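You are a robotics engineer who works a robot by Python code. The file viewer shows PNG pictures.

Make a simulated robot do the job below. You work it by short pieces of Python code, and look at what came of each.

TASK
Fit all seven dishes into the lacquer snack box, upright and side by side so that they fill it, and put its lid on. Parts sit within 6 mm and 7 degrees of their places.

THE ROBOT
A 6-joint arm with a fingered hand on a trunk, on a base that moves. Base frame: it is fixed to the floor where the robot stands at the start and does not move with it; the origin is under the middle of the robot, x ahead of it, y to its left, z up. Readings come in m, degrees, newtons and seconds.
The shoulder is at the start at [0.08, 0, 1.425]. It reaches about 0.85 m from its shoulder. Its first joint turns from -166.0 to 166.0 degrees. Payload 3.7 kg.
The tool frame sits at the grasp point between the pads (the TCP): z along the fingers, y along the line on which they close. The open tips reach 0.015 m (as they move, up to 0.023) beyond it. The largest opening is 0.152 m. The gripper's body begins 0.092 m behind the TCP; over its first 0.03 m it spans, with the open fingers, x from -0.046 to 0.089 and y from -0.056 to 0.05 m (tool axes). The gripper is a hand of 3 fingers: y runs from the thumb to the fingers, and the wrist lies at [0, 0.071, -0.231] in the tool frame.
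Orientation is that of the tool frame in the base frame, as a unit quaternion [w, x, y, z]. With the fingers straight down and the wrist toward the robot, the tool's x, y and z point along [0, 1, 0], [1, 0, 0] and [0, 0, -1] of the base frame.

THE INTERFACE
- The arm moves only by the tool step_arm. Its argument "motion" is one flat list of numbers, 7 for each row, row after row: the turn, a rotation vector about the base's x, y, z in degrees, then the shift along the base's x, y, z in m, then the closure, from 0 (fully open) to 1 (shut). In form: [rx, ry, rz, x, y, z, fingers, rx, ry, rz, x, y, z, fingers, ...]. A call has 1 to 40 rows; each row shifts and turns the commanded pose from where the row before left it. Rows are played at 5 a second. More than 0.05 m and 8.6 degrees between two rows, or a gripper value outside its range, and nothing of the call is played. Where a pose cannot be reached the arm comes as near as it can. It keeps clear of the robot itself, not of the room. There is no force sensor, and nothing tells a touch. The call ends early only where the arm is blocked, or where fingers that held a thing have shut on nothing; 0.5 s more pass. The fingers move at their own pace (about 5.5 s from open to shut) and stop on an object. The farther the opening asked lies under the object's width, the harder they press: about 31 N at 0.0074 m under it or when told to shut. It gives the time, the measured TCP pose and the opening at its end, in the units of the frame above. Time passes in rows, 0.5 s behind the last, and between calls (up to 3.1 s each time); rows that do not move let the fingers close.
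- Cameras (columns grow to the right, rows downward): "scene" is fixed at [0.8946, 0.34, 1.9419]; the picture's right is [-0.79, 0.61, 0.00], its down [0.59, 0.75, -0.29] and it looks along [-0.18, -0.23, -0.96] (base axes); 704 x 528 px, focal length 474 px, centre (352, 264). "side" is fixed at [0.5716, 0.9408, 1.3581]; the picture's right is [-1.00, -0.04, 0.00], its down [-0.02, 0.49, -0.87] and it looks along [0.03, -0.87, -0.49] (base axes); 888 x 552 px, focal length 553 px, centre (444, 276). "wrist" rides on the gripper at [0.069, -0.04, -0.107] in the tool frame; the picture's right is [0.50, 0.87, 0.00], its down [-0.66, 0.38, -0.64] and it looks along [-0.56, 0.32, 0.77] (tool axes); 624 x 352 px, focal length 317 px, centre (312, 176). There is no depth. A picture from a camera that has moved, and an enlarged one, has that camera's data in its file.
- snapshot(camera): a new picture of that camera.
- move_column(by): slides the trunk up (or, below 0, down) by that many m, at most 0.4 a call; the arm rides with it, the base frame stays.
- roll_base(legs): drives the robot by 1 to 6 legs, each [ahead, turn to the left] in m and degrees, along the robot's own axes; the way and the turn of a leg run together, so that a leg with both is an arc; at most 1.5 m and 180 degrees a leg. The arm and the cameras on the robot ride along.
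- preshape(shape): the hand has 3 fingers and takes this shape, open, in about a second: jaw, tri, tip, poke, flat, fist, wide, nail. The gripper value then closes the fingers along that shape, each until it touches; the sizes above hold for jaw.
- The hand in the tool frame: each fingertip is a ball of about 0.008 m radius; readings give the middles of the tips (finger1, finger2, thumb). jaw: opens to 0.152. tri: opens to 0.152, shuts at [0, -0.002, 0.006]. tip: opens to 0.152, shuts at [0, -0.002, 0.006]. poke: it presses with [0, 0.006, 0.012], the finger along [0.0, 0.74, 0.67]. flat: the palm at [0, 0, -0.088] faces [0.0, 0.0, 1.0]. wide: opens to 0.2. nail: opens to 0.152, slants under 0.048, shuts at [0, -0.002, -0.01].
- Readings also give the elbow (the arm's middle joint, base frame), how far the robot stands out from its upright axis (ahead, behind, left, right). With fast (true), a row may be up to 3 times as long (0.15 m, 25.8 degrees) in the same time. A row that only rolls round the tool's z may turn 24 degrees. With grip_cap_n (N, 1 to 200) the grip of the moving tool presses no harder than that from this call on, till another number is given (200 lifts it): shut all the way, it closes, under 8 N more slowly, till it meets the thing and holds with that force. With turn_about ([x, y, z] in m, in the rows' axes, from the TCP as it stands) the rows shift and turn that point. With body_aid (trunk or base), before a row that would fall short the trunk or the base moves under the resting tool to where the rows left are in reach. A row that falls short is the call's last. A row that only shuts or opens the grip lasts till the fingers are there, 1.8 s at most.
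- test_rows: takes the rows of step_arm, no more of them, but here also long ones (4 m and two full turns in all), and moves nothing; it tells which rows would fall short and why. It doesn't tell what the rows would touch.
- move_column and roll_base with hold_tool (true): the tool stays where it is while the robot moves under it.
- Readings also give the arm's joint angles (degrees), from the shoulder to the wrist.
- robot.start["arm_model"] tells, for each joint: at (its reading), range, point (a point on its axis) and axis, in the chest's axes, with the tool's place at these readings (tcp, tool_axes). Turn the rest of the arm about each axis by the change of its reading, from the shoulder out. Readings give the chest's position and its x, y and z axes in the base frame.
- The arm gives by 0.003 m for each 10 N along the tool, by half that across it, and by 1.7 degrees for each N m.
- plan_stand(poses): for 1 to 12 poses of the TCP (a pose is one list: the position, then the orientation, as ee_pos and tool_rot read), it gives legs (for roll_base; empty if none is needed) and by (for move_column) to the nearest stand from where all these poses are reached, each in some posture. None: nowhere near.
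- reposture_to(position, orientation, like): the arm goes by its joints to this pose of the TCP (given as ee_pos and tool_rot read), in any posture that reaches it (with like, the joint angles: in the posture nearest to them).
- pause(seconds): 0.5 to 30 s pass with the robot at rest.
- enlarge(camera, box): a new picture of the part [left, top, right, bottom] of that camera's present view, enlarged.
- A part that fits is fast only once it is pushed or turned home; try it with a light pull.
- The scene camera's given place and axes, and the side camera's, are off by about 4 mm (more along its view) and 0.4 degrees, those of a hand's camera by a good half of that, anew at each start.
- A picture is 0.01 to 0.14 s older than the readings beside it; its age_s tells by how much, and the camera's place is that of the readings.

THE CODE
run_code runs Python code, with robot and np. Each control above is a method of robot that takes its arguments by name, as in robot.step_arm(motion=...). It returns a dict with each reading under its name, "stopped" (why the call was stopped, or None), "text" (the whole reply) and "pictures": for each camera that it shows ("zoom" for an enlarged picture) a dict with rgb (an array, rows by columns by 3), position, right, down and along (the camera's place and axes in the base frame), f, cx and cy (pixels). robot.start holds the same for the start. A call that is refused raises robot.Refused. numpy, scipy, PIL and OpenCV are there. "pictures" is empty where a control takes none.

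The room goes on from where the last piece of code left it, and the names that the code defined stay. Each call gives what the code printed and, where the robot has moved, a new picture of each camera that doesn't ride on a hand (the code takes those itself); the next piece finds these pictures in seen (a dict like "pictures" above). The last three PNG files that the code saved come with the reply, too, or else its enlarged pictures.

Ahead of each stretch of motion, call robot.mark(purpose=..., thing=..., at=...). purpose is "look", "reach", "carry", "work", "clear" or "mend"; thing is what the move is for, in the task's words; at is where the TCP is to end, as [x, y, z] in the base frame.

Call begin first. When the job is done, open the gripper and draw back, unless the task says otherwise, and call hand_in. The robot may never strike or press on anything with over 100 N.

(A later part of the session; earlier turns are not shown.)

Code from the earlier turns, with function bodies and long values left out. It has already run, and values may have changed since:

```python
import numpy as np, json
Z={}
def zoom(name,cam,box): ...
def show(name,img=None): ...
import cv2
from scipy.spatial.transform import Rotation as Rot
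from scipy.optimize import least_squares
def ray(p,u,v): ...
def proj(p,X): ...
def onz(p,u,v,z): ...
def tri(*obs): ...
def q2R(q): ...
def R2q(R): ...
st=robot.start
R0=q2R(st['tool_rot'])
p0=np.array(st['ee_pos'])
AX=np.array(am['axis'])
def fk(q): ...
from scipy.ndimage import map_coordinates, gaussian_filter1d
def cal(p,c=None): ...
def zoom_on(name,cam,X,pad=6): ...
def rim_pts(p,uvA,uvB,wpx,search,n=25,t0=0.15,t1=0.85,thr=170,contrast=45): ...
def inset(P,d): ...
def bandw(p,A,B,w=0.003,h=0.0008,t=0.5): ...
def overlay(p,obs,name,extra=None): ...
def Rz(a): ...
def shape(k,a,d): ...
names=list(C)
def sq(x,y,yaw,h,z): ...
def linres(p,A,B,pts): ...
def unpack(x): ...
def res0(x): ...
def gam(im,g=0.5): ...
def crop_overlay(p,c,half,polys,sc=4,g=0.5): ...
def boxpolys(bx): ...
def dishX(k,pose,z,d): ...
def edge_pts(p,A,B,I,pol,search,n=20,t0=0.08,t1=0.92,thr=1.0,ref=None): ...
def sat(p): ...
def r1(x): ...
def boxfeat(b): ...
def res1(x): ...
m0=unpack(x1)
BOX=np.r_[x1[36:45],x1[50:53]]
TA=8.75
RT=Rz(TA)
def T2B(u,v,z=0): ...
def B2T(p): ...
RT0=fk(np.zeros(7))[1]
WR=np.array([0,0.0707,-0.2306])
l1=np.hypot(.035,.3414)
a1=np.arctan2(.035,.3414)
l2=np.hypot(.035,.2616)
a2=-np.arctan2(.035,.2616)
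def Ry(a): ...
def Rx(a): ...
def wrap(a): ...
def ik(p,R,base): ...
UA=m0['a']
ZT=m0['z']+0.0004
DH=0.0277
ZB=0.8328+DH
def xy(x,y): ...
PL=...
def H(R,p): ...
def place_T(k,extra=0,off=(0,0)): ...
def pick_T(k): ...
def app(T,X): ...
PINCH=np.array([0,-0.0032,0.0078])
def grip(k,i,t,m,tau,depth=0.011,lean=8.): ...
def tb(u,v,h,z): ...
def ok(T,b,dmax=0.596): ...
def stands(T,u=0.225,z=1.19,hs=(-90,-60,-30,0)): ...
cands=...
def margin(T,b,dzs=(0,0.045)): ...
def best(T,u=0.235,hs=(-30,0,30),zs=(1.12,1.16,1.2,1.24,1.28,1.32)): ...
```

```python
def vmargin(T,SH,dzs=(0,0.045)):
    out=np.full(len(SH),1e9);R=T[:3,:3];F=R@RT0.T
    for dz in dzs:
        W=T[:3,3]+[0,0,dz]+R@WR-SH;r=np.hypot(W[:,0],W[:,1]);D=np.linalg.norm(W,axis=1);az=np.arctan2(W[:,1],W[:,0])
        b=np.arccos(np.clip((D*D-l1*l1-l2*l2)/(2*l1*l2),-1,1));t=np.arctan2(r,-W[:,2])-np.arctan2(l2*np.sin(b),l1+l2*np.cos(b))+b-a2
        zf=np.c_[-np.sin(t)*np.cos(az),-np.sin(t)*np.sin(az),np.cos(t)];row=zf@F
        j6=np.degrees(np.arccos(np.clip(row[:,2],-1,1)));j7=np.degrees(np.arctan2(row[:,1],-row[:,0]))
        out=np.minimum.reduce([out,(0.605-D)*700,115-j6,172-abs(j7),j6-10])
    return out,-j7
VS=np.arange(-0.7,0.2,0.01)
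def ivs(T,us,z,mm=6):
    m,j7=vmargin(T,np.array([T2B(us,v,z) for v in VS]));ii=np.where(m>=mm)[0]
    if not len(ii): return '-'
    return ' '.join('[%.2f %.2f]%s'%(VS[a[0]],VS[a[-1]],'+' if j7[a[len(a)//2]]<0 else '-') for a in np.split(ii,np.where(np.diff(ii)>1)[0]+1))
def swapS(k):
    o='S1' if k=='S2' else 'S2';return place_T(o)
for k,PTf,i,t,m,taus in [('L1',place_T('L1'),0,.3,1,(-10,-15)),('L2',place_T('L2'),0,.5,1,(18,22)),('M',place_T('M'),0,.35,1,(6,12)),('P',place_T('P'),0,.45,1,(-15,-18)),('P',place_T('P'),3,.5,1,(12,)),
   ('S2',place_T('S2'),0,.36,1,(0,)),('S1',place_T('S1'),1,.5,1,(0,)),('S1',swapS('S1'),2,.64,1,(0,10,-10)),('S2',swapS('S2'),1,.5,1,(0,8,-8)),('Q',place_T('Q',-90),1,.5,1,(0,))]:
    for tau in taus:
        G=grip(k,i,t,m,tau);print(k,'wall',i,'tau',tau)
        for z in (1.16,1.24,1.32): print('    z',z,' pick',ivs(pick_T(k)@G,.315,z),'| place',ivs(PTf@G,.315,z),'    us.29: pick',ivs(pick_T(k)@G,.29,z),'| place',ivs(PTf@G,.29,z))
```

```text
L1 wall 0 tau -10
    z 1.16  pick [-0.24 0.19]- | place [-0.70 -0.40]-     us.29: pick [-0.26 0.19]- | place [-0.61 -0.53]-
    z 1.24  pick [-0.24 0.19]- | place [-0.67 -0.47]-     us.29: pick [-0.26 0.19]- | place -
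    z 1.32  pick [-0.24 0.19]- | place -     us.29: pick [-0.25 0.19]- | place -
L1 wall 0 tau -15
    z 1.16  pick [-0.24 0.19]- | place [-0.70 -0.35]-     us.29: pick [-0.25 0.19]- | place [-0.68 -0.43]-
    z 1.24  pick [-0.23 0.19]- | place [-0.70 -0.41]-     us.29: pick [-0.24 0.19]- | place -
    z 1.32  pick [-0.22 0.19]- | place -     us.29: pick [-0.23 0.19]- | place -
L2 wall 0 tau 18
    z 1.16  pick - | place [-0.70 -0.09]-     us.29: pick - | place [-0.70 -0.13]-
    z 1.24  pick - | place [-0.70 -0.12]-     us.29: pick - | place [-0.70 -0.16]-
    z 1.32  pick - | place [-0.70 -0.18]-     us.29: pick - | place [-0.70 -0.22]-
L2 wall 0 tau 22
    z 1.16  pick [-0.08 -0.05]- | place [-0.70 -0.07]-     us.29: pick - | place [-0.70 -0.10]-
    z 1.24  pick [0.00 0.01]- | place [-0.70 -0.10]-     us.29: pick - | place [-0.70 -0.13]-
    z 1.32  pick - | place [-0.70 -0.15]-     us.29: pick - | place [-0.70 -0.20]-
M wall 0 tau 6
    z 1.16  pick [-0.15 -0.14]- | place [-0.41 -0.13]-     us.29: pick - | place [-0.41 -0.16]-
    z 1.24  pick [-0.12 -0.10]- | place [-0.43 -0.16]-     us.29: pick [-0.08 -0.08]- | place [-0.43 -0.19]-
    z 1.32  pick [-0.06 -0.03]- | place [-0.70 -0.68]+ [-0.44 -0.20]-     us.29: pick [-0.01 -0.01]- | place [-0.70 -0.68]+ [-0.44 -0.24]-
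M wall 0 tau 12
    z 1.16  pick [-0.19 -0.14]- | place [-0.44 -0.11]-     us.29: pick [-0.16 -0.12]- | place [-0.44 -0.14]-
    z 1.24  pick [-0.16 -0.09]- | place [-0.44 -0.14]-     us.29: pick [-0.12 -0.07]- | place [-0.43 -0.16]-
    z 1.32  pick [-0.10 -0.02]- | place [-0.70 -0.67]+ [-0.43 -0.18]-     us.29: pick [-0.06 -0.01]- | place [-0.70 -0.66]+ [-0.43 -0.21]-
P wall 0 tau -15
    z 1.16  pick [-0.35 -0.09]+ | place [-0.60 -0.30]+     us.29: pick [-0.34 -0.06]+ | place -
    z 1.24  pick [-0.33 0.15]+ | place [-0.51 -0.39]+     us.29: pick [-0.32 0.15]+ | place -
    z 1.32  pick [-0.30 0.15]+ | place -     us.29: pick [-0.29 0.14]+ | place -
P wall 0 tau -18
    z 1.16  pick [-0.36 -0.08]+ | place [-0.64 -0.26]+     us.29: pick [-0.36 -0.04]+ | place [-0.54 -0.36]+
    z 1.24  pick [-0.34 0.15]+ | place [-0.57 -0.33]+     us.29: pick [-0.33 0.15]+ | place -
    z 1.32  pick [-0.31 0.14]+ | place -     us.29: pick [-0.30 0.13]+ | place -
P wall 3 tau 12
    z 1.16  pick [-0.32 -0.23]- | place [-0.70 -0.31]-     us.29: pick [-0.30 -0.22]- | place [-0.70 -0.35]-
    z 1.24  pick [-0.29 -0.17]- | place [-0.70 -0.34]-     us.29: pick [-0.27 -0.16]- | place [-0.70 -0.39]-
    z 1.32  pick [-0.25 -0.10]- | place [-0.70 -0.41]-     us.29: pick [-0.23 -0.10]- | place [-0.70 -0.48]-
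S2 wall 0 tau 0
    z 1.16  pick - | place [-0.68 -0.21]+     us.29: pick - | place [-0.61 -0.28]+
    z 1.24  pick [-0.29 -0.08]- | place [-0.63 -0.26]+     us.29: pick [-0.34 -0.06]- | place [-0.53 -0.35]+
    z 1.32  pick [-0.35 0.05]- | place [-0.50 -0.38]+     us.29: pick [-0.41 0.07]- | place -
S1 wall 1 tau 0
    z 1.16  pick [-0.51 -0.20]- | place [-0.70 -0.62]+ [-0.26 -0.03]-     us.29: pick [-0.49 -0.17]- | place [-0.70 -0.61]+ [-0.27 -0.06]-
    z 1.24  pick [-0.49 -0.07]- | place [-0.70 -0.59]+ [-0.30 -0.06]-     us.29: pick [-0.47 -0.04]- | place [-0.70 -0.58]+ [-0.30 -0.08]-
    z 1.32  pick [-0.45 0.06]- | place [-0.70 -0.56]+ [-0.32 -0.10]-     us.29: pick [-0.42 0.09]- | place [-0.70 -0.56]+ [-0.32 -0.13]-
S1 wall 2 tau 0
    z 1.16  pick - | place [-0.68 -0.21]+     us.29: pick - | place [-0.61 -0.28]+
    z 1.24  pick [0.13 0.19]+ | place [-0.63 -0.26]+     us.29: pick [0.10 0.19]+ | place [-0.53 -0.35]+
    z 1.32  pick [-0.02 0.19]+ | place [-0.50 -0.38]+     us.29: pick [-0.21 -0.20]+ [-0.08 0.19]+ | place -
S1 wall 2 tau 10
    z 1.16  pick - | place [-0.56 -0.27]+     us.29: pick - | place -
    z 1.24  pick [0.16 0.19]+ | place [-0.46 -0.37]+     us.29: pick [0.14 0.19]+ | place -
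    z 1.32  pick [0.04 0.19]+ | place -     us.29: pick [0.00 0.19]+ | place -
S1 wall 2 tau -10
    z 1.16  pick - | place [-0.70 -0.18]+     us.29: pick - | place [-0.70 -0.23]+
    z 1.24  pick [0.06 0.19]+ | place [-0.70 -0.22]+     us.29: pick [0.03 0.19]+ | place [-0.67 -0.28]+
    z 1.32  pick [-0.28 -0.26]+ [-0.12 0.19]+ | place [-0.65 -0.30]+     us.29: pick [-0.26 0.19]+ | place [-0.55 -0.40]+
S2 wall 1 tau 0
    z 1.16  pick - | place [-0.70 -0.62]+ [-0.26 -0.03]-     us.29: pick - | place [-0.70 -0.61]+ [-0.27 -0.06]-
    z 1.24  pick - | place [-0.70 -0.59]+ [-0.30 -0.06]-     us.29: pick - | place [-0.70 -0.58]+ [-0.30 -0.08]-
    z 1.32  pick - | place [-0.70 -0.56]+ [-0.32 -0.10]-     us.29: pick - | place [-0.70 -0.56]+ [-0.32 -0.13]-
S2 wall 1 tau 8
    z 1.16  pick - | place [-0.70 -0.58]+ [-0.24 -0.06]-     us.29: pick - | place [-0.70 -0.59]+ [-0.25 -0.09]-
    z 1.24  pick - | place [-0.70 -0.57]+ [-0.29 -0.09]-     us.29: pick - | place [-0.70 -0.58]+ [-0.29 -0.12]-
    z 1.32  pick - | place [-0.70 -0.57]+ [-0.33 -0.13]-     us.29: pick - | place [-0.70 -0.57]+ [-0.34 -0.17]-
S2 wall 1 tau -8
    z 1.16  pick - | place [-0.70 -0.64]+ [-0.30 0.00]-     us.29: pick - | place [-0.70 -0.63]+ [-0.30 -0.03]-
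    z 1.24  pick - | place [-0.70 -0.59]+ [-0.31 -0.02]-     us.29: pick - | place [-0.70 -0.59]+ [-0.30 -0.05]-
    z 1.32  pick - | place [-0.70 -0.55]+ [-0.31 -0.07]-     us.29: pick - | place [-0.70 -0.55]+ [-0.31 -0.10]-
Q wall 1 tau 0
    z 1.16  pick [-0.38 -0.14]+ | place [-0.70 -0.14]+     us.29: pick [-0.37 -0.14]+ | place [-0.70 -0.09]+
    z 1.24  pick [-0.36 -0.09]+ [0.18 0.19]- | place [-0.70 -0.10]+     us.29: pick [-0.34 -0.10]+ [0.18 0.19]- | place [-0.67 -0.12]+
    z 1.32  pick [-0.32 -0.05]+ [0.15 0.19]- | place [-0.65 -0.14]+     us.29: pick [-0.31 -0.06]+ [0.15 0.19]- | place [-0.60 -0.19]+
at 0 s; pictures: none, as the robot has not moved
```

```python
for uv in [(283,491),(200,475),(380,455),(82,320)]:
    print([round(float(np.linalg.norm(onz(cal(Z['sc_base']),*uv,z)[:2])),3) for z in (0.02,0.05)],end=' ')
print()
for tau in (16,20):
  for ln in (8,4):
    G=grip('L2',0,.5,1,tau,lean=ln);G8=grip('L2',0,.5,1,tau)
    for z in (1.14,1.18,1.22):
        vs=np.arange(-0.14,0.05,0.02);SH=np.array([T2B(.322,v,z) for v in vs])
        print(tau,ln,z,'pick',np.round(vmargin(pick_T('L2')@G,SH,(0,0.02))[0]),'place',np.round(vmargin(place_T('L2')@G8,SH)[0]))
from scipy.interpolate import PchipInterpolator
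from scipy.ndimage import maximum_filter1d
ST={'r':robot.start,'g':0.0}
def upd(r):
    if 'ee_pos' in r: ST['r']=r
    if r.get('stopped'): print('STOPPED:',r['stopped'])
    return r
def cur(): return H(q2R(ST['r']['tool_rot']),ST['r']['ee_pos'])
def base():
    r=ST['r'];c=r['chest position'];ax=r['chest axes'][0];return [c[0],c[1],np.degrees(np.arctan2(ax[1],ax[0])),c[2]]
def status():
    r=ST['r'];b=base();print('t',r['clock'],'tcp',r['ee_pos'],'q',r['joint angles'],'gap',r['finger_gap'],'tips',r['fingertips'],'base uvh z',B2T(b[:2])[:2],round(b[2]-TA,2),b[3],'out',r['stands out'])
def shoulder(b): return np.array([b[0],b[1],b[3]])+Rz(b[2])@[0.08,0,0]
def yawtilt(R):
    """R = Rz(psi) @ tilt @ Rdown ; psi = azimuth of tool y"""
    Rd=np.array([[0,1,0],[1,0,0],[0,0,-1.]]);q=Rot.from_matrix(R@Rd.T).as_quat();psi=wrap(np.degrees(2*np.arctan2(q[2],q[3])))
    return psi,Rot.from_matrix(Rz(-psi)@R@Rd.T).as_rotvec()
def mkR(psi,tl=(0,0,0)): return Rz(psi)@Rot.from_rotvec(tl).as_matrix()@np.array([[0,1,0],[1,0,0],[0,0,-1.]])
def sstep(x): x=np.clip(x,0,1);return x*x*(3-2*x)
def transit(T0,T1,b,ztop=None,up=0.0,down=0.0,N=240,j6=-110,dmax=0.597):
    """lift straight by 'up', swing round the shoulder while turning, come down straight by 'down'"""
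    sh=shoulder(b);p0,p1=T0[:3,3],T1[:3,3];d0,d1=p0-sh,p1-sh
    az0,az1=np.degrees([np.arctan2(d0[1],d0[0]),np.arctan2(d1[1],d1[0])])
    ps=[]
    for T in (T0,T1):
        psi,tl=yawtilt(T[:3,:3]);w=app(T,WR)-sh;rho=np.degrees(np.arctan2(w[1],w[0]));j7=ik(T[:3,3],T[:3,:3],b)[0][6]
        ph=wrap(psi-rho)
        if abs(ph)>120 and np.sign(ph)==np.sign(j7): ph-=360*np.sign(ph)
        ps.append((rho+ph,tl))
    s=np.linspace(0,1,N);a=0.12 if up else 0;c=0.88 if down else 1;w=sstep((s-a)/(c-a))
    kn=[(0,p0[2])]+([(a+.04,p0[2]+up)] if up else [])+([(.4,ztop),(.6,ztop)] if ztop else [])+([(c-.04,p1[2]+down)] if down else [])+[(1,p1[2])]
    z=PchipInterpolator(*zip(*kn))(s) if len(kn)>2 else p0[2]+(p1[2]-p0[2])*w
    r=np.hypot(*d0[:2])*(1-w)+np.hypot(*d1[:2])*w;az=az0*(1-w)+az1*w
    Rs=[mkR(ps[0][0]*(1-x)+ps[1][0]*x,ps[0][1]*(1-x)+ps[1][1]*x) for x in w]
    def pose(i,be,dr): return H(Rz(az[i])@Ry(-be)@Rz(-az[i])@Rs[i],np.r_[sh[:2]+(r[i]-dr)*Rz(az[i])[:2,0],z[i]])
    be=np.zeros(N);dr=np.zeros(N);env=np.minimum(sstep(s/0.2),sstep((1-s)/0.2))
    sm=lambda x:gaussian_filter1d(maximum_filter1d(x,N//8),N/24,mode='nearest')*env
    for it in range(3):
        need=np.zeros(N)
        for i in range(N):
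            while need[i]<70:
                T=pose(i,need[i],dr[i])
                if ik(T[:3,3],T[:3,:3],b)[0][5]>j6: break
                need[i]+=2
        be=sm(need);need=np.zeros(N)
        for i in range(N):
            while need[i]<0.2 and np.linalg.norm(app(pose(i,be[i],need[i]),WR)-sh)>dmax: need[i]+=0.002
        dr=sm(need)
    return [pose(i,be[i],dr[i]) for i in range(N)]
def line(T0,T1,N=40):
    rv=Rot.from_matrix(T1[:3,:3]@T0[:3,:3].T).as_rotvec()
    return [H(Rot.from_rotvec(rv*s).as_matrix()@T0[:3,:3],T0[:3,3]*(1-s)+T1[:3,3]*s) for s in np.linspace(0,1,N)]
def resample(P,dl=0.04,da=7.5,ease=3):
    c=[0]
    for A,B in zip(P,P[1:]): c.append(c[-1]+1e-9+max(np.linalg.norm(B[:3,3]-A[:3,3])/dl,np.degrees(Rot.from_matrix(B[:3,:3]@A[:3,:3].T).magnitude())/da))
    c=np.array(c);n=1
    while True:
        v=np.array([min(1,(i+1)/(ease+1),(n-i)/(ease+1)) for i in range(n)])
        if v.sum()>=c[-1]: break
        n+=1
    out=[P[0]]
    for x in np.interp(np.cumsum(v)/v.sum()*c[-1],c,np.arange(len(P))):
        i=min(int(x),len(P)-2);f=x-i;A,B=P[i],P[i+1]
        out.append(H(Rot.from_rotvec(Rot.from_matrix(B[:3,:3]@A[:3,:3].T).as_rotvec()*f).as_matrix()@A[:3,:3],A[:3,3]*(1-f)+B[:3,3]*f))
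    return out
def rows(P,g):
    g=np.broadcast_to(g,(len(P)-1,))
    return [[*Rot.from_matrix(B[:3,:3]@A[:3,:3].T).as_rotvec(degrees=True),*(B[:3,3]-A[:3,3]),x] for A,B,x in zip(P,P[1:],g)]
def flat(R): return [float(x) for r in R for x in r]
def check(P,b,held=None,step=1):
    for i,T in enumerate(P):
        if i%step and i!=len(P)-1: continue
        q,D,el=ik(T[:3,3],T[:3,:3],b)
        print(i,'uvz',np.round(B2T(T[:3,3]),3),'tilt %.0f'%np.degrees(np.arccos(-T[2,2])),'q',np.round(q[[0,1,3,4,5,6]]),'D %.3f elz %.2f'%(D,el[2]),'' if held is None else 'low %.3f'%app(T,held)[:,2].min())
def run(P,g=None,**kw):
    R=rows(P,ST['g'] if g is None else g)
    for i in range(0,len(R),40):
        r=upd(robot.step_arm(motion=flat(R[i:i+40]),**kw));ST['g']=R[min(i+39,len(R)-1)][6]
        if r['stopped']: print(r['text']);break
    e=np.linalg.inv(P[-1])@cur();print('end error mm',np.round((cur()[:3,3]-P[-1][:3,3])*1000,1),'deg %.2f'%np.degrees(Rot.from_matrix(e[:3,:3]).magnitude()));status();return r
```

```text
[0.251, 0.259] [0.246, 0.257] [0.256, 0.257] [0.262, 0.265] 
16 8 1.14 pick [-18. -12.  -6.  -1.   4.   5.   2.  -1.  -3.  -5.] place [ 22.  21.  12.   3.  -6. -15. -25. -35. -45. -55.]
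16 8 1.18 pick [-22. -16. -11.  -6.  -1.   3.   6.   3.   0.  -2.] place [ 24.  16.   8.  -1. -10. -20. -29. -39. -49. -59.]
16 8 1.22 pick [-28. -23. -17. -12.  -7.  -3.   1.   4.   5.   3.] place [ 18.  10.   1.  -7. -16. -25. -35. -45. -54. -65.]
16 4 1.14 pick [-13.  -7.  -1.   4.   7.   4.   1.  -2.  -4.  -6.] place [ 22.  21.  12.   3.  -6. -15. -25. -35. -45. -55.]
16 4 1.18 pick [-18. -12.  -6.  -0.   5.   7.   5.   2.  -0.  -3.] place [ 24.  16.   8.  -1. -10. -20. -29. -39. -49. -59.]
16 4 1.22 pick [-24. -18. -12.  -7.  -2.   3.   7.   6.   4.   2.] place [ 18.  10.   1.  -7. -16. -25. -35. -45. -54. -65.]
20 8 1.14 pick [-8. -2.  4.  9.  7.  4.  2. -0. -3. -5.] place [ 23.  24.  22.  14.   5.  -5. -14. -24. -34. -45.]
20 8 1.18 pick [-12.  -7.  -1.   4.   8.   8.   5.   3.   1.  -1.] place [ 27.  26.  18.   9.  -0.  -9. -19. -29. -39. -49.]
20 8 1.22 pick [-19. -13.  -8.  -3.   1.   5.   9.   7.   5.   2.] place [ 27.  19.  11.   2.  -6. -16. -25. -35. -44. -55.]
20 4 1.14 pick [-3.  3.  8.  9.  6.  3.  1. -1. -3. -5.] place [ 23.  24.  22.  14.   5.  -5. -14. -24. -34. -45.]
20 4 1.18 pick [-8. -2.  4.  9. 10.  7.  5.  2. -0. -2.] place [ 27.  26.  18.   9.  -0.  -9. -19. -29. -39. -49.]
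20 4 1.22 pick [-14.  -8.  -3.   2.   7.  12.   9.   6.   4.   2.] place [ 27.  19.  11.   2.  -6. -16. -25. -35. -44. -55.]
at 0 s; pictures: none, as the robot has not moved
```

```python
def drive(b,legs):
    x,y,h,z=b
    for a,t in legs:
        c=a*np.sinc(t/360);x+=c*np.cos(np.radians(h+t/2));y+=c*np.sin(np.radians(h+t/2));h+=t
    return [x,y,h,z]
def BT(b): return H(Rz(b[2]),[b[0],b[1],0])
def sh_(T,d): T=T.copy();T[:3,3]+=d;return T
def pitch(T,b,be):
    d=T[:3,3]-shoulder(b);az=np.degrees(np.arctan2(d[1],d[0]));return H(Rz(az)@Ry(-be)@Rz(-az)@T[:3,:3],T[:3,3])
def gv(gap): return 1-gap/0.152
b0=base();b1=drive(b0,[[0.25,-10]]);b1[3]=1.165;print(b1,B2T(shoulder(b1)))
Gp=grip('L2',0,.5,1,19,lean=5);Tp=pick_T('L2')@Gp
for be in (15,20,25,30):
    W=pitch(sh_(Tp,[0,0,0.075]),b1,be);W0=BT(b0)@np.linalg.inv(BT(b1))@W
    print(be,W0[:3,3],ik(W0[:3,3],W0[:3,:3],b0)[:2],ik(W[:3,3],W[:3,:3],b1))
```

```text
[np.float64(0.24883269251132467), np.float64(-0.0222612908430204), np.float64(-10.0), 1.165] [ 0.3183 -0.0856  1.165 ]
15 [0.4788 0.4902 0.9223] (array([-39.6758,  54.0421,   0.    ,  13.4739,  55.1251, -71.0295,  30.9259]), np.float64(0.6222540564161773)) (array([ -39.6758,   55.1926,    0.    ,   68.0256,   53.5401, -105.2794,   75.5608]), np.float64(0.5408360389099057), array([0.5885, 0.1125, 0.9989]))
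20 [0.4788 0.4902 0.9223] (array([-39.3295,  52.5051,   0.    ,  13.4739,  58.0496, -68.0725,  24.7744]), np.float64(0.6136492432555322)) (array([ -39.3295,   51.5091,    0.    ,   73.9296,   54.0382, -103.4762,   73.4936]), np.float64(0.5260858548901658), array([0.5796, 0.1054, 0.9799]))
25 [0.4788 0.4902 0.9223] (array([-38.983 ,  49.9498,   0.    ,  15.5779,  60.9485, -65.9896,  19.3664]), np.float64(0.6070197833444377)) (array([ -38.983 ,   48.0399,    0.    ,   78.872 ,   54.4977, -101.2164,   70.8423]), np.float64(0.5126949357258478), array([0.5702, 0.0982, 0.9628]))
30 [0.4788 0.4902 0.9223] (array([-38.6409,  42.934 ,   0.    ,  27.7708,  61.8307, -66.7486,  19.2725]), np.float64(0.6024820075879829)) (array([-38.6409,  44.7323,   0.    ,  82.9746,  54.9922, -98.5562,  67.6619]), np.float64(0.5008780265099054), array([0.5603, 0.0909, 0.9471]))
at 0 s; pictures: none, as the robot has not moved
```

```python
def swing(T,b,a,dr=0):
    s=shoulder(b);T=H(Rz(a),s-Rz(a)@s)@T;d=T[:3,3]-s;d[2]=0;return sh_(T,d/np.linalg.norm(d)*dr)
W=swing(pitch(sh_(Tp,[0,0,0.095]),b1,24),b1,-15,-0.012);W0=BT(b0)@np.linalg.inv(BT(b1))@W
print(W0[:3,3],ik(W0[:3,3],W0[:3,:3],b0)[:2],ik(W[:3,3],W[:3,:3],b1))
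T0=cur();P=line(T0,W0,100)
for i,T in enumerate(P):
    s=i/99;T[:2,3]=T0[:2,3]+(W0-T0)[:2,3]*s**2.0;T[2,3]=T0[2,3]+(W0-T0)[2,3]*(1-(1-s)**2)
P=resample(P);check(P,b0)
print(robot.test_rows(motion=flat(rows(P,gv(0.032))))['text'])
```

```text
[0.5825 0.3633 0.9423] (array([-23.7688,  39.4605,   0.    ,  42.9088,  55.3917, -75.5794,  35.3034]), np.float64(0.5875462432531208)) (array([ -23.7688,   48.8034,    0.    ,   82.8619,   55.516 , -104.7493,   75.4848]), np.float64(0.5012109445162136), array([0.5995, 0.0305, 0.9665]))
0 uvz [ 0.426 -0.055  0.797] tilt 0 q [  -1.   25.   49.    1. -114.    2.] D 0.579 elz 1.13 
1 uvz [ 0.426 -0.055  0.806] tilt 1 q [  -1.   24.   54.    2. -117.    2.] D 0.571 elz 1.13 
2 uvz [ 0.428 -0.053  0.823] tilt 4 q [   1.   22.   61.    5. -121.    3.] D 0.557 elz 1.12 
3 uvz [ 0.433 -0.044  0.846] tilt 8 q [   2.   20.   69.   11. -126.    6.] D 0.539 elz 1.12 
4 uvz [ 0.446 -0.024  0.873] tilt 13 q [   2.   19.   76.   20. -129.   12.] D 0.522 elz 1.11 
5 uvz [0.463 0.003 0.894] tilt 18 q [   1.   19.   79.   29. -128.   20.] D 0.512 elz 1.11 
6 uvz [0.481 0.033 0.909] tilt 22 q [  -1.   20.   80.   36. -125.   27.] D 0.509 elz 1.12 
7 uvz [0.501 0.063 0.92 ] tilt 26 q [  -4.   21.   80.   41. -120.   32.] D 0.509 elz 1.12 
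8 uvz [0.521 0.095 0.927] tilt 29 q [  -7.   22.   78.   44. -115.   36.] D 0.514 elz 1.12 
9 uvz [0.54  0.126 0.933] tilt 32 q [ -10.   24.   76.   47. -109.   39.] D 0.522 elz 1.13 
10 uvz [0.56  0.158 0.937] tilt 34 q [ -13.   26.   72.   49. -102.   40.] D 0.532 elz 1.13 
11 uvz [0.581 0.19  0.94 ] tilt 37 q [-16.  28.  66.  50. -95.  41.] D 0.545 elz 1.14 
12 uvz [0.601 0.222 0.941] tilt 39 q [-19.  32.  59.  52. -88.  40.] D 0.560 elz 1.15 
13 uvz [0.616 0.246 0.942] tilt 41 q [-22.  35.  52.  53. -82.  38.] D 0.573 elz 1.17 
14 uvz [0.626 0.262 0.942] tilt 42 q [-23.  38.  46.  55. -78.  37.] D 0.583 elz 1.18 
15 uvz [0.631 0.27  0.942] tilt 42 q [-24.  39.  43.  55. -76.  35.] D 0.588 elz 1.18 
would fall short: row 1, 2, 3, 4, 5, 6, 12, 13, 14, 15 (row 1: joint 5 at its end (1 is at the shoulder); short by 0.007 m and 1.0 degrees; another posture of the arm reaches the last pose; with body_aid the robot looks for a place from which the rows are in reach)
fingertips at the last pose, as now bent (base frame): [[0.651, 0.382, 0.989], [0.584, 0.297, 0.89], [0.52, 0.42, 0.937]]
at 0 s; pictures: scene, side
```

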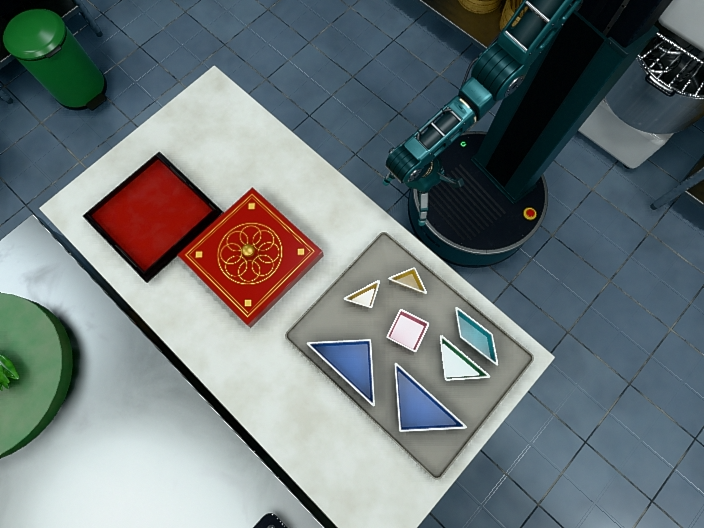

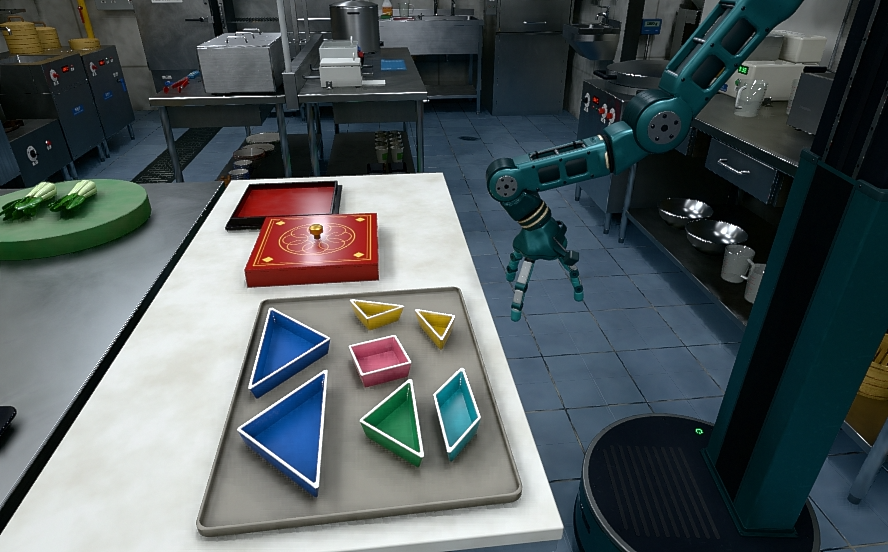

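```python
PP=line(T0,W0,200);P=[]
for i in range(100):
    s=i/99;T=PP[int(round(199*(1-(1-s)**2)))].copy();T[:2,3]=T0[:2,3]+(W0-T0)[:2,3]*s**1.8;T[2,3]=T0[2,3]+(W0-T0)[2,3]*(1-(1-s)**1.4);P.append(T)
P=resample(P);check(P,b0)
print(robot.test_rows(motion=flat(rows(P,gv(0.032))))['text'])
tp=np.array(st['fingertips'])
for T in P: print(np.round([B2T(x)[[0,2]] for x in app(T,tp)],3).ravel())
```

```text
0 uvz [ 0.426 -0.055  0.797] tilt 0 q [  -1.   25.   49.    1. -114.    2.] D 0.579 elz 1.13 
1 uvz [ 0.426 -0.055  0.8  ] tilt 1 q [  -1.   24.   52.    2. -116.    2.] D 0.574 elz 1.13 
2 uvz [ 0.427 -0.054  0.807] tilt 4 q [   1.   23.   56.    5. -117.    2.] D 0.567 elz 1.12 
3 uvz [ 0.43  -0.05   0.818] tilt 8 q [   3.   21.   61.   10. -119.    3.] D 0.556 elz 1.12 
4 uvz [ 0.435 -0.04   0.832] tilt 14 q [   6.   19.   67.   17. -121.    6.] D 0.543 elz 1.11 
5 uvz [ 0.445 -0.026  0.848] tilt 20 q [   7.   17.   72.   25. -121.   10.] D 0.531 elz 1.11 
6 uvz [ 0.459 -0.004  0.864] tilt 25 q [   7.   16.   76.   33. -120.   16.] D 0.521 elz 1.11 
7 uvz [0.476 0.024 0.88 ] tilt 30 q [   5.   15.   78.   41. -116.   22.] D 0.514 elz 1.10 
8 uvz [0.496 0.055 0.895] tilt 34 q [   1.   15.   80.   46. -111.   28.] D 0.511 elz 1.10 
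9 uvz [0.516 0.088 0.907] tilt 37 q [  -2.   16.   79.   50. -106.   32.] D 0.512 elz 1.11 
10 uvz [0.537 0.12  0.917] tilt 39 q [  -7.   18.   77.   52. -101.   35.] D 0.517 elz 1.11 
11 uvz [0.557 0.153 0.925] tilt 40 q [-11.  21.  74.  53. -95.  38.] D 0.526 elz 1.12 
12 uvz [0.578 0.187 0.932] tilt 41 q [-15.  24.  69.  54. -90.  39.] D 0.539 elz 1.13 
13 uvz [0.599 0.22  0.937] tilt 42 q [-19.  29.  61.  54. -85.  39.] D 0.556 elz 1.14 
14 uvz [0.615 0.245 0.941] tilt 42 q [-21.  34.  54.  55. -80.  38.] D 0.571 elz 1.16 
15 uvz [0.626 0.262 0.942] tilt 42 q [-23.  37.  47.  55. -77.  37.] D 0.582 elz 1.17 
16 uvz [0.631 0.27  0.942] tilt 42 q [-24.  39.  43.  55. -76.  35.] D 0.588 elz 1.18 
would fall short: row 2, 3, 4, 5, 6, 7, 13, 14, 15, 16 (row 2: joint 5 at its end (1 is at the shoulder); short by 0.008 m and 4.0 degrees; another posture of the arm reaches the last pose; with body_aid the robot looks for a place from which the rows are in reach)
fingertips at the last pose, as now bent (base frame): [[0.651, 0.382, 0.989], [0.584, 0.297, 0.89], [0.52, 0.419, 0.937]]
[0.478 0.791 0.457 0.791 0.343 0.792]
[0.48  0.797 0.455 0.793 0.344 0.794]
[0.483 0.808 0.453 0.797 0.345 0.8  ]
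[0.49  0.824 0.451 0.804 0.349 0.809]
[0.5   0.847 0.45  0.812 0.358 0.822]
[0.512 0.87  0.454 0.821 0.371 0.837]
[0.528 0.893 0.462 0.831 0.389 0.853]
[0.547 0.915 0.476 0.842 0.411 0.87 ]
[0.567 0.933 0.492 0.851 0.434 0.885]
[0.587 0.948 0.511 0.86  0.457 0.898]
[0.608 0.96  0.53  0.868 0.48  0.909]
[0.628 0.969 0.55  0.874 0.502 0.918]
[0.649 0.977 0.57  0.88  0.524 0.926]
[0.67  0.983 0.591 0.885 0.546 0.932]
[0.685 0.986 0.606 0.888 0.562 0.935]
[0.696 0.988 0.617 0.889 0.572 0.936]
[0.701 0.988 0.622 0.889 0.578 0.937]
at 0 s; pictures: scene, side
```

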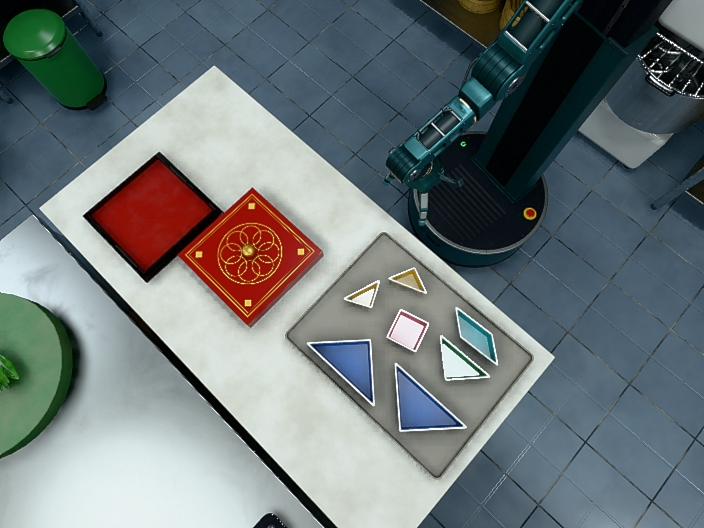

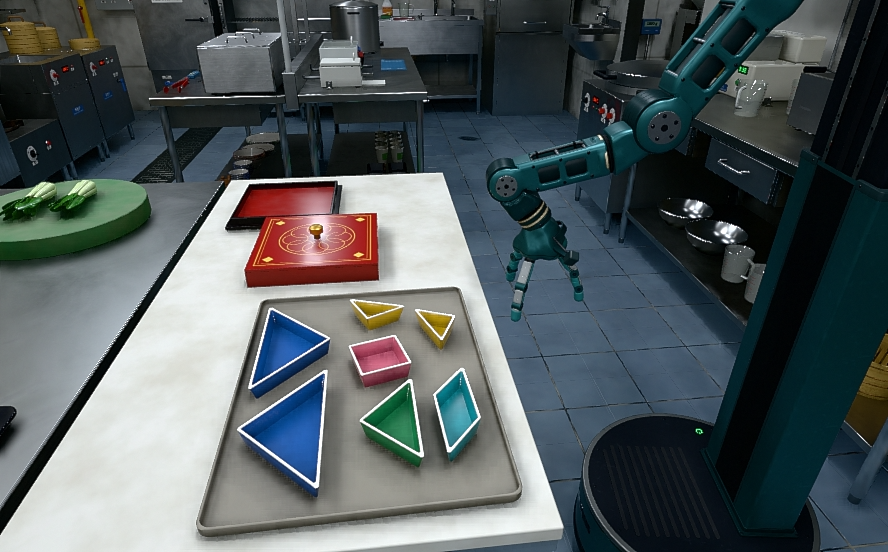

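```python
def fkT(q,b):
    p,R,_=fk(q);return H(Rz(b[2]),[b[0],b[1],b[3]])@H(R,p)
def jpath(T0,T1,b,N=120,prof=None):
    q0=ik(T0[:3,3],T0[:3,:3],b)[0];q1=ik(T1[:3,3],T1[:3,:3],b)[0]
    P=[fkT(q0+(q1-q0)*(s if prof is None else prof(s)),b) for s in np.linspace(0,1,N)]
    E=line(np.linalg.inv(P[0])@T0,np.linalg.inv(P[-1])@T1,N)
    return [A@B for A,B in zip(P,E)]
P=jpath(T0,W0,b0,prof=lambda s:np.array([s**1.5,s**2.2,0,s**3-2.2*s*(1-s),s,s,s]))
P=resample(P);check(P,b0)
print(robot.test_rows(motion=flat(rows(P,gv(0.032))))['text'])
for T in P: print(np.round([B2T(x)[[0,2]] for x in app(T,tp)],3).ravel())
d=app(W0,WR)-shoulder(b0);d/=np.linalg.norm(d)
print(robot.test_rows(motion=flat(rows(P+[sh_(W0,d*0.004*i) for i in range(1,12)],gv(0.032))))['text'])
```

```text
0 uvz [ 0.426 -0.055  0.797] tilt 0 q [  -1.   25.   49.    1. -114.    2.] D 0.579 elz 1.13 
1 uvz [ 0.433 -0.051  0.797] tilt 1 q [  -2.   25.   49.    2. -113.    2.] D 0.578 elz 1.13 
2 uvz [ 0.447 -0.041  0.798] tilt 5 q [  -2.   25.   50.    5. -111.    4.] D 0.577 elz 1.13 
3 uvz [ 0.469 -0.023  0.801] tilt 9 q [  -3.   26.   51.   10. -108.    7.] D 0.576 elz 1.13 
4 uvz [0.496 0.004 0.808] tilt 15 q [  -5.   26.   51.   16. -104.   11.] D 0.575 elz 1.13 
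5 uvz [0.522 0.032 0.818] tilt 20 q [  -6.   27.   52.   21. -100.   14.] D 0.574 elz 1.14 
6 uvz [0.545 0.061 0.831] tilt 24 q [ -8.  28.  52.  26. -97.  17.] D 0.574 elz 1.14 
7 uvz [0.565 0.091 0.845] tilt 28 q [-11.  29.  51.  31. -93.  20.] D 0.575 elz 1.14 
8 uvz [0.583 0.122 0.861] tilt 32 q [-13.  31.  51.  36. -90.  23.] D 0.576 elz 1.15 
9 uvz [0.599 0.154 0.878] tilt 35 q [-15.  32.  49.  40. -86.  26.] D 0.578 elz 1.15 
10 uvz [0.611 0.187 0.896] tilt 37 q [-17.  34.  48.  45. -83.  29.] D 0.580 elz 1.16 
11 uvz [0.621 0.22  0.914] tilt 40 q [-20.  36.  46.  49. -80.  31.] D 0.583 elz 1.17 
12 uvz [0.627 0.245 0.928] tilt 41 q [-22.  38.  45.  52. -78.  33.] D 0.585 elz 1.18 
13 uvz [0.63  0.262 0.938] tilt 42 q [-23.  39.  44.  54. -76.  35.] D 0.587 elz 1.18 
14 uvz [0.631 0.27  0.942] tilt 42 q [-24.  39.  43.  55. -76.  35.] D 0.588 elz 1.18 
every row is in reach
fingertips at the last pose, as now bent (base frame): [[0.651, 0.382, 0.989], [0.584, 0.297, 0.89], [0.52, 0.42, 0.937]]
[0.478 0.791 0.457 0.791 0.343 0.792]
[0.486 0.793 0.462 0.791 0.35  0.79 ]
[0.502 0.798 0.474 0.791 0.365 0.787]
[0.527 0.808 0.492 0.793 0.389 0.785]
[0.557 0.823 0.516 0.797 0.42  0.787]
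[0.585 0.841 0.537 0.804 0.449 0.794]
[0.609 0.86  0.557 0.812 0.475 0.805]
[0.63  0.88  0.574 0.821 0.498 0.819]
[0.649 0.901 0.589 0.832 0.519 0.836]
[0.665 0.921 0.601 0.843 0.537 0.856]
[0.678 0.941 0.611 0.855 0.553 0.877]
[0.689 0.961 0.617 0.868 0.565 0.9  ]
[0.696 0.975 0.621 0.879 0.572 0.918]
[0.7   0.984 0.622 0.886 0.576 0.931]
[0.701 0.988 0.622 0.889 0.578 0.937]
would fall short: row 20, 21, 22, 23, 24, 25 (row 20: the arm is stretched; short by 0.003 m and 0.0 degrees; the last pose is in reach with the trunk moved by -0.05 m; with body_aid the robot looks for a place from which the rows are in reach)
fingertips at the last pose, as now bent (base frame): [[0.685, 0.397, 0.966], [0.618, 0.313, 0.867], [0.554, 0.435, 0.914]]
at 0 s; pictures: scene, side
```

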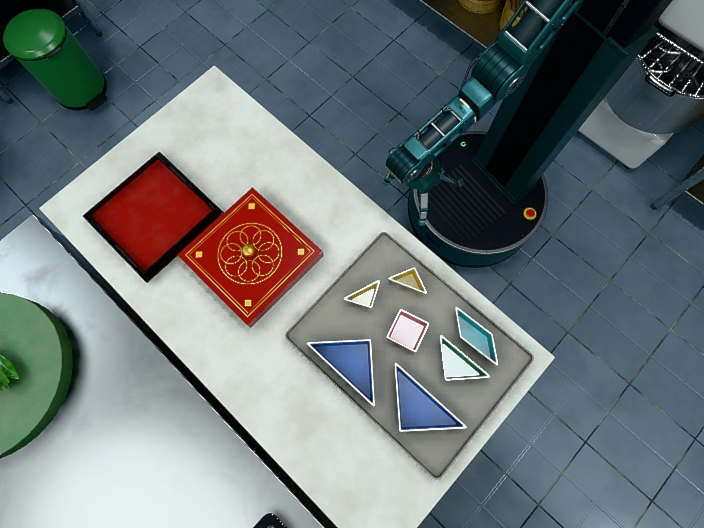

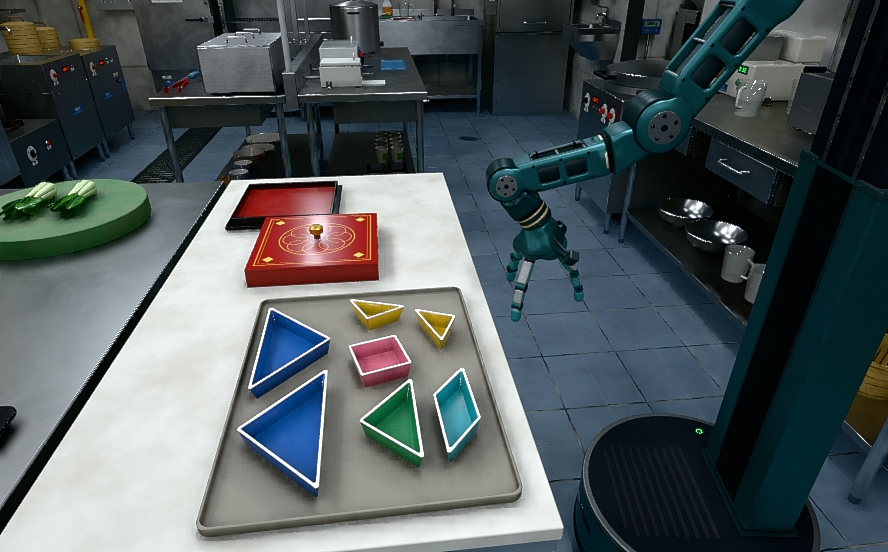

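```python
from scipy.optimize import minimize
AXn=[a/np.linalg.norm(a) if np.linalg.norm(a) else a for a in AX]
def fq(q,b):
    c,s=np.cos,np.sin;j=np.radians(q);t1=j[1]+a1;t2=j[1]+j[3]+a2
    ry=lambda a:np.array([[c(a),0,s(a)],[0,1,0],[-s(a),0,c(a)]])
    R1=Rz(b[2]-q[0]);W=shoulder(b)+R1@[l1*s(t1)+l2*s(t2),0,-l1*c(t1)-l2*c(t2)]
    R=R1@ry(-j[1]-j[3])@Rz(-q[4])@ry(-j[5])@Rz(-q[6])@RT0
    return H(R,W-R@WR)
U_,_,V_=np.linalg.svd(RT0);RT0=U_@V_
def clr(X):
    Y=X@RT;d=lambda u0,z0:np.where((Y[:,0]<u0)&(Y[:,2]>z0),np.hypot(u0-Y[:,0],Y[:,2]-z0),np.maximum(u0-Y[:,0],Y[:,2]-z0))
    return np.minimum(d(0.53,0.83),d(0.59,0.853))
W=swing(pitch(sh_(Tp,[0,0,0.11]),b1,24),b1,-15,-0.008);W0=BT(b0)@np.linalg.inv(BT(b1))@W
q0=ik(T0[:3,3],T0[:3,:3],b0)[0];q1=ik(W0[:3,3],W0[:3,:3],b0)[0]
def bez(x,s):
    c1=q0+(q1-q0)/3+np.insert(x[:6],2,0)*30;c2=q0+2*(q1-q0)/3+np.insert(x[6:],2,0)*30;s=s[:,None]
    return (1-s)**3*q0+3*s*(1-s)**2*c1+3*s*s*(1-s)*c2+s**3*q1
def rr(x):
    Q=bez(x,np.linspace(0,1,25));P=[fq(q,b0) for q in Q];X=np.array([app(T,np.vstack([tp,WR])) for T in P])
    return np.r_[np.diff(X,axis=0).ravel(),np.diff(Q,axis=0).ravel()*0.002,30*np.minimum(clr(X[:,:3].reshape(-1,3))-0.034,0),0.1*np.minimum(Q[1:,5]+113,0),0.1*np.minimum(Q[:,3]-32,0)]
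f=least_squares(rr,np.zeros(12));P=[fq(q,b0) for q in bez(f.x,np.linspace(0,1,120))]
P=resample(P,0.035,6.5);check(P,b0)
print([round(float(clr(app(T,tp)).min()),3) for T in P])
print(robot.test_rows(motion=flat(rows(P,gv(0.032))))['text']);print(ik(W[:3,3],W[:3,:3],b1))
```

```text
0 uvz [ 0.426 -0.055  0.797] tilt 0 q [  -1.   25.   49.    1. -114.    2.] D 0.579 elz 1.13 
1 uvz [ 0.428 -0.051  0.796] tilt 1 q [  -2.   24.   51.    2. -114.    2.] D 0.575 elz 1.13 
2 uvz [ 0.431 -0.042  0.795] tilt 5 q [  -2.   22.   56.    3. -113.    2.] D 0.567 elz 1.12 
3 uvz [ 0.436 -0.028  0.797] tilt 9 q [  -4.   18.   63.    5. -112.    2.] D 0.553 elz 1.11 
4 uvz [ 0.442 -0.007  0.806] tilt 15 q [  -5.   14.   71.    8. -111.    3.] D 0.533 elz 1.10 
5 uvz [0.45  0.017 0.822] tilt 21 q [  -7.   10.   79.   12. -110.    6.] D 0.511 elz 1.10 
6 uvz [0.459 0.042 0.842] tilt 26 q [  -9.    9.   85.   16. -109.   10.] D 0.495 elz 1.09 
7 uvz [0.472 0.067 0.86 ] tilt 29 q [ -11.    9.   87.   21. -108.   14.] D 0.488 elz 1.09 
8 uvz [0.489 0.092 0.875] tilt 31 q [ -13.   12.   86.   25. -107.   19.] D 0.490 elz 1.10 
9 uvz [0.507 0.116 0.888] tilt 32 q [ -15.   15.   83.   30. -106.   24.] D 0.500 elz 1.10 
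10 uvz [0.526 0.141 0.899] tilt 32 q [ -16.   19.   79.   34. -104.   29.] D 0.513 elz 1.11 
11 uvz [0.545 0.165 0.911] tilt 32 q [ -18.   23.   73.   38. -102.   33.] D 0.528 elz 1.13 
12 uvz [0.564 0.19  0.922] tilt 33 q [-19.  28.  67.  42. -99.  36.] D 0.543 elz 1.14 
13 uvz [0.583 0.215 0.933] tilt 35 q [-21.  32.  61.  45. -94.  38.] D 0.557 elz 1.15 
14 uvz [0.603 0.24  0.944] tilt 37 q [-22.  35.  55.  49. -89.  39.] D 0.569 elz 1.17 
15 uvz [0.619 0.258 0.951] tilt 39 q [-23.  38.  50.  52. -83.  39.] D 0.577 elz 1.18 
16 uvz [0.629 0.268 0.956] tilt 41 q [-24.  39.  47.  54. -79.  38.] D 0.581 elz 1.18 
17 uvz [0.635 0.272 0.957] tilt 42 q [-24.  40.  46.  55. -77.  38.] D 0.583 elz 1.18 
[0.052, 0.05, 0.047, 0.043, 0.038, 0.033, 0.04, 0.035, 0.034, 0.037, 0.043, 0.043, 0.038, 0.04, 0.045, 0.049, 0.051, 0.051]
every row is in reach
fingertips at the last pose, as now bent (base frame): [[0.654, 0.384, 1.004], [0.587, 0.3, 0.906], [0.523, 0.422, 0.952]]
(array([ -23.8647,   50.9049,    0.    ,   81.9747,   55.7319, -105.3764,   76.5642]), np.float64(0.5038157622320798), array([0.6063, 0.0326, 0.9769]))
at 0 s; pictures: scene, side
```

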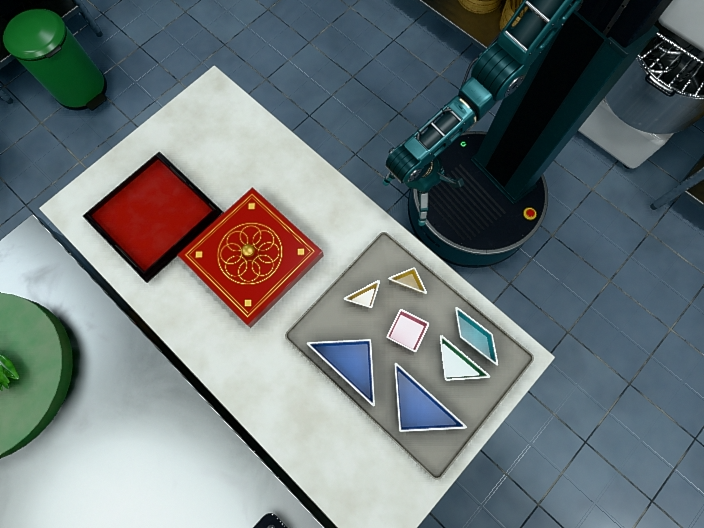

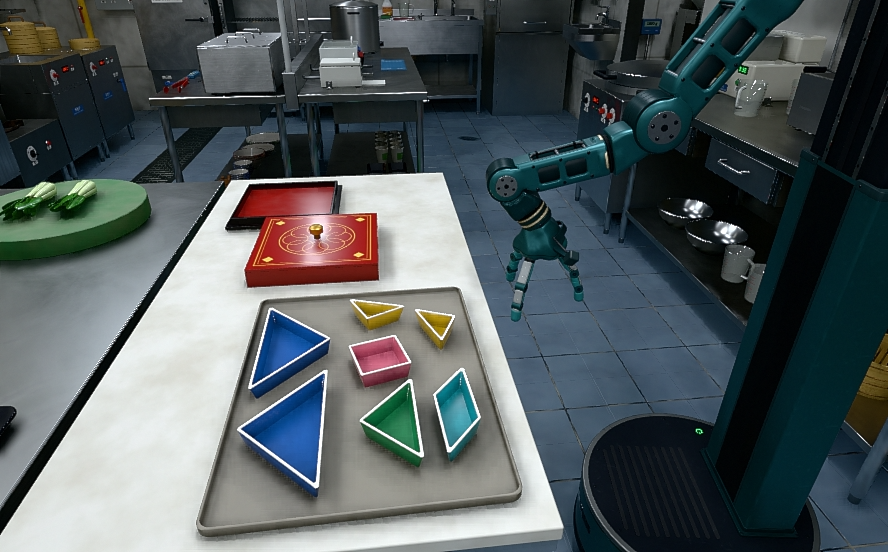

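```python
def mark(purpose,thing,T): robot.mark(purpose=purpose,thing=thing,at=[float(x) for x in T[:3,3]])
mark('reach','large blue triangular dish',Tp)
r=run(P,gv(0.032))
if not r['stopped']:
    r=upd(robot.move_column(by=float(1.165-base()[3]),hold_tool=True));print(r['text'])
def wsnap(name):
    r=upd(robot.snapshot(camera='wrist'));p=r['pictures']['wrist'];p['cam']='wrist';p['T']=cur();p['tips']=np.array(ST['r']['fingertips']);Z[name]=p;return p
p=wsnap('w1');show('w1',cv2.resize(p['rgb'],None,fx=2,fy=2,interpolation=cv2.INTER_CUBIC))
for c in ('side','scene'):
    p=zoom_on('h1'+c,c,app(cur(),[[0,0,-0.04]]));p['T']=cur();p['tips']=np.array(ST['r']['fingertips']);show('h1'+c,gam(p['rgb'],.7));print(proj(cal(p),app(cur(),p['tips'])))
```

```text
end error mm [0.5 0.8 1.4] deg 0.24
t 3.9 tcp [0.5862, 0.3664, 0.9587] q [-23.9, 39.4, 0.0, 46.5, 54.5, -77.4, 38.3] gap 0.0315 tips [[0.0209, 0.012, 0.0063], [-0.0213, 0.0115, 0.0059], [-0.0002, -0.0241, 0.0068]] base uvh z [ 0.0002 -0.0002] -8.75 1.425 out [0.628, 0.268, 0.397, 0.304]
clock: 8.1
ee_pos: [0.5862, 0.3653, 0.9584]
tool_rot: [-0.145, 0.841, 0.402, 0.331]
finger_gap: 0.0315
shape: jaw
fingertips: [[0.0209, 0.012, 0.0063], [-0.0213, 0.0115, 0.0059], [-0.0002, -0.0241, 0.0068]]
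joint angles: [-23.9, 50.7, 0.0, 82.2, 55.5, -105.4, 76.3]
elbow: [0.342, 0.1165, 0.979]
trunk travel left (down, up): [-0.526, 0.314]
robot x, y, heading: [0.0034, 0.0025, -0.0]
stands out: [0.627, 0.268, 0.397, 0.304]
chest position: [0.0005, 0.0005, 1.1685]
chest axes: [[1.0, 0.0, -0.0002], [0.0, 1.0, -0.0001], [0.0002, 0.0001, 1.0]]
[[252.1169 428.6282]
 [351.5909 474.7406]
 [431.6002 524.8809]]
[[308.7851 405.5571]
 [285.3666 330.5592]
 [397.7827 371.902 ]]
at 8 s; pictures: scene, side, w1.png, h1side.png, h1scene.png
```

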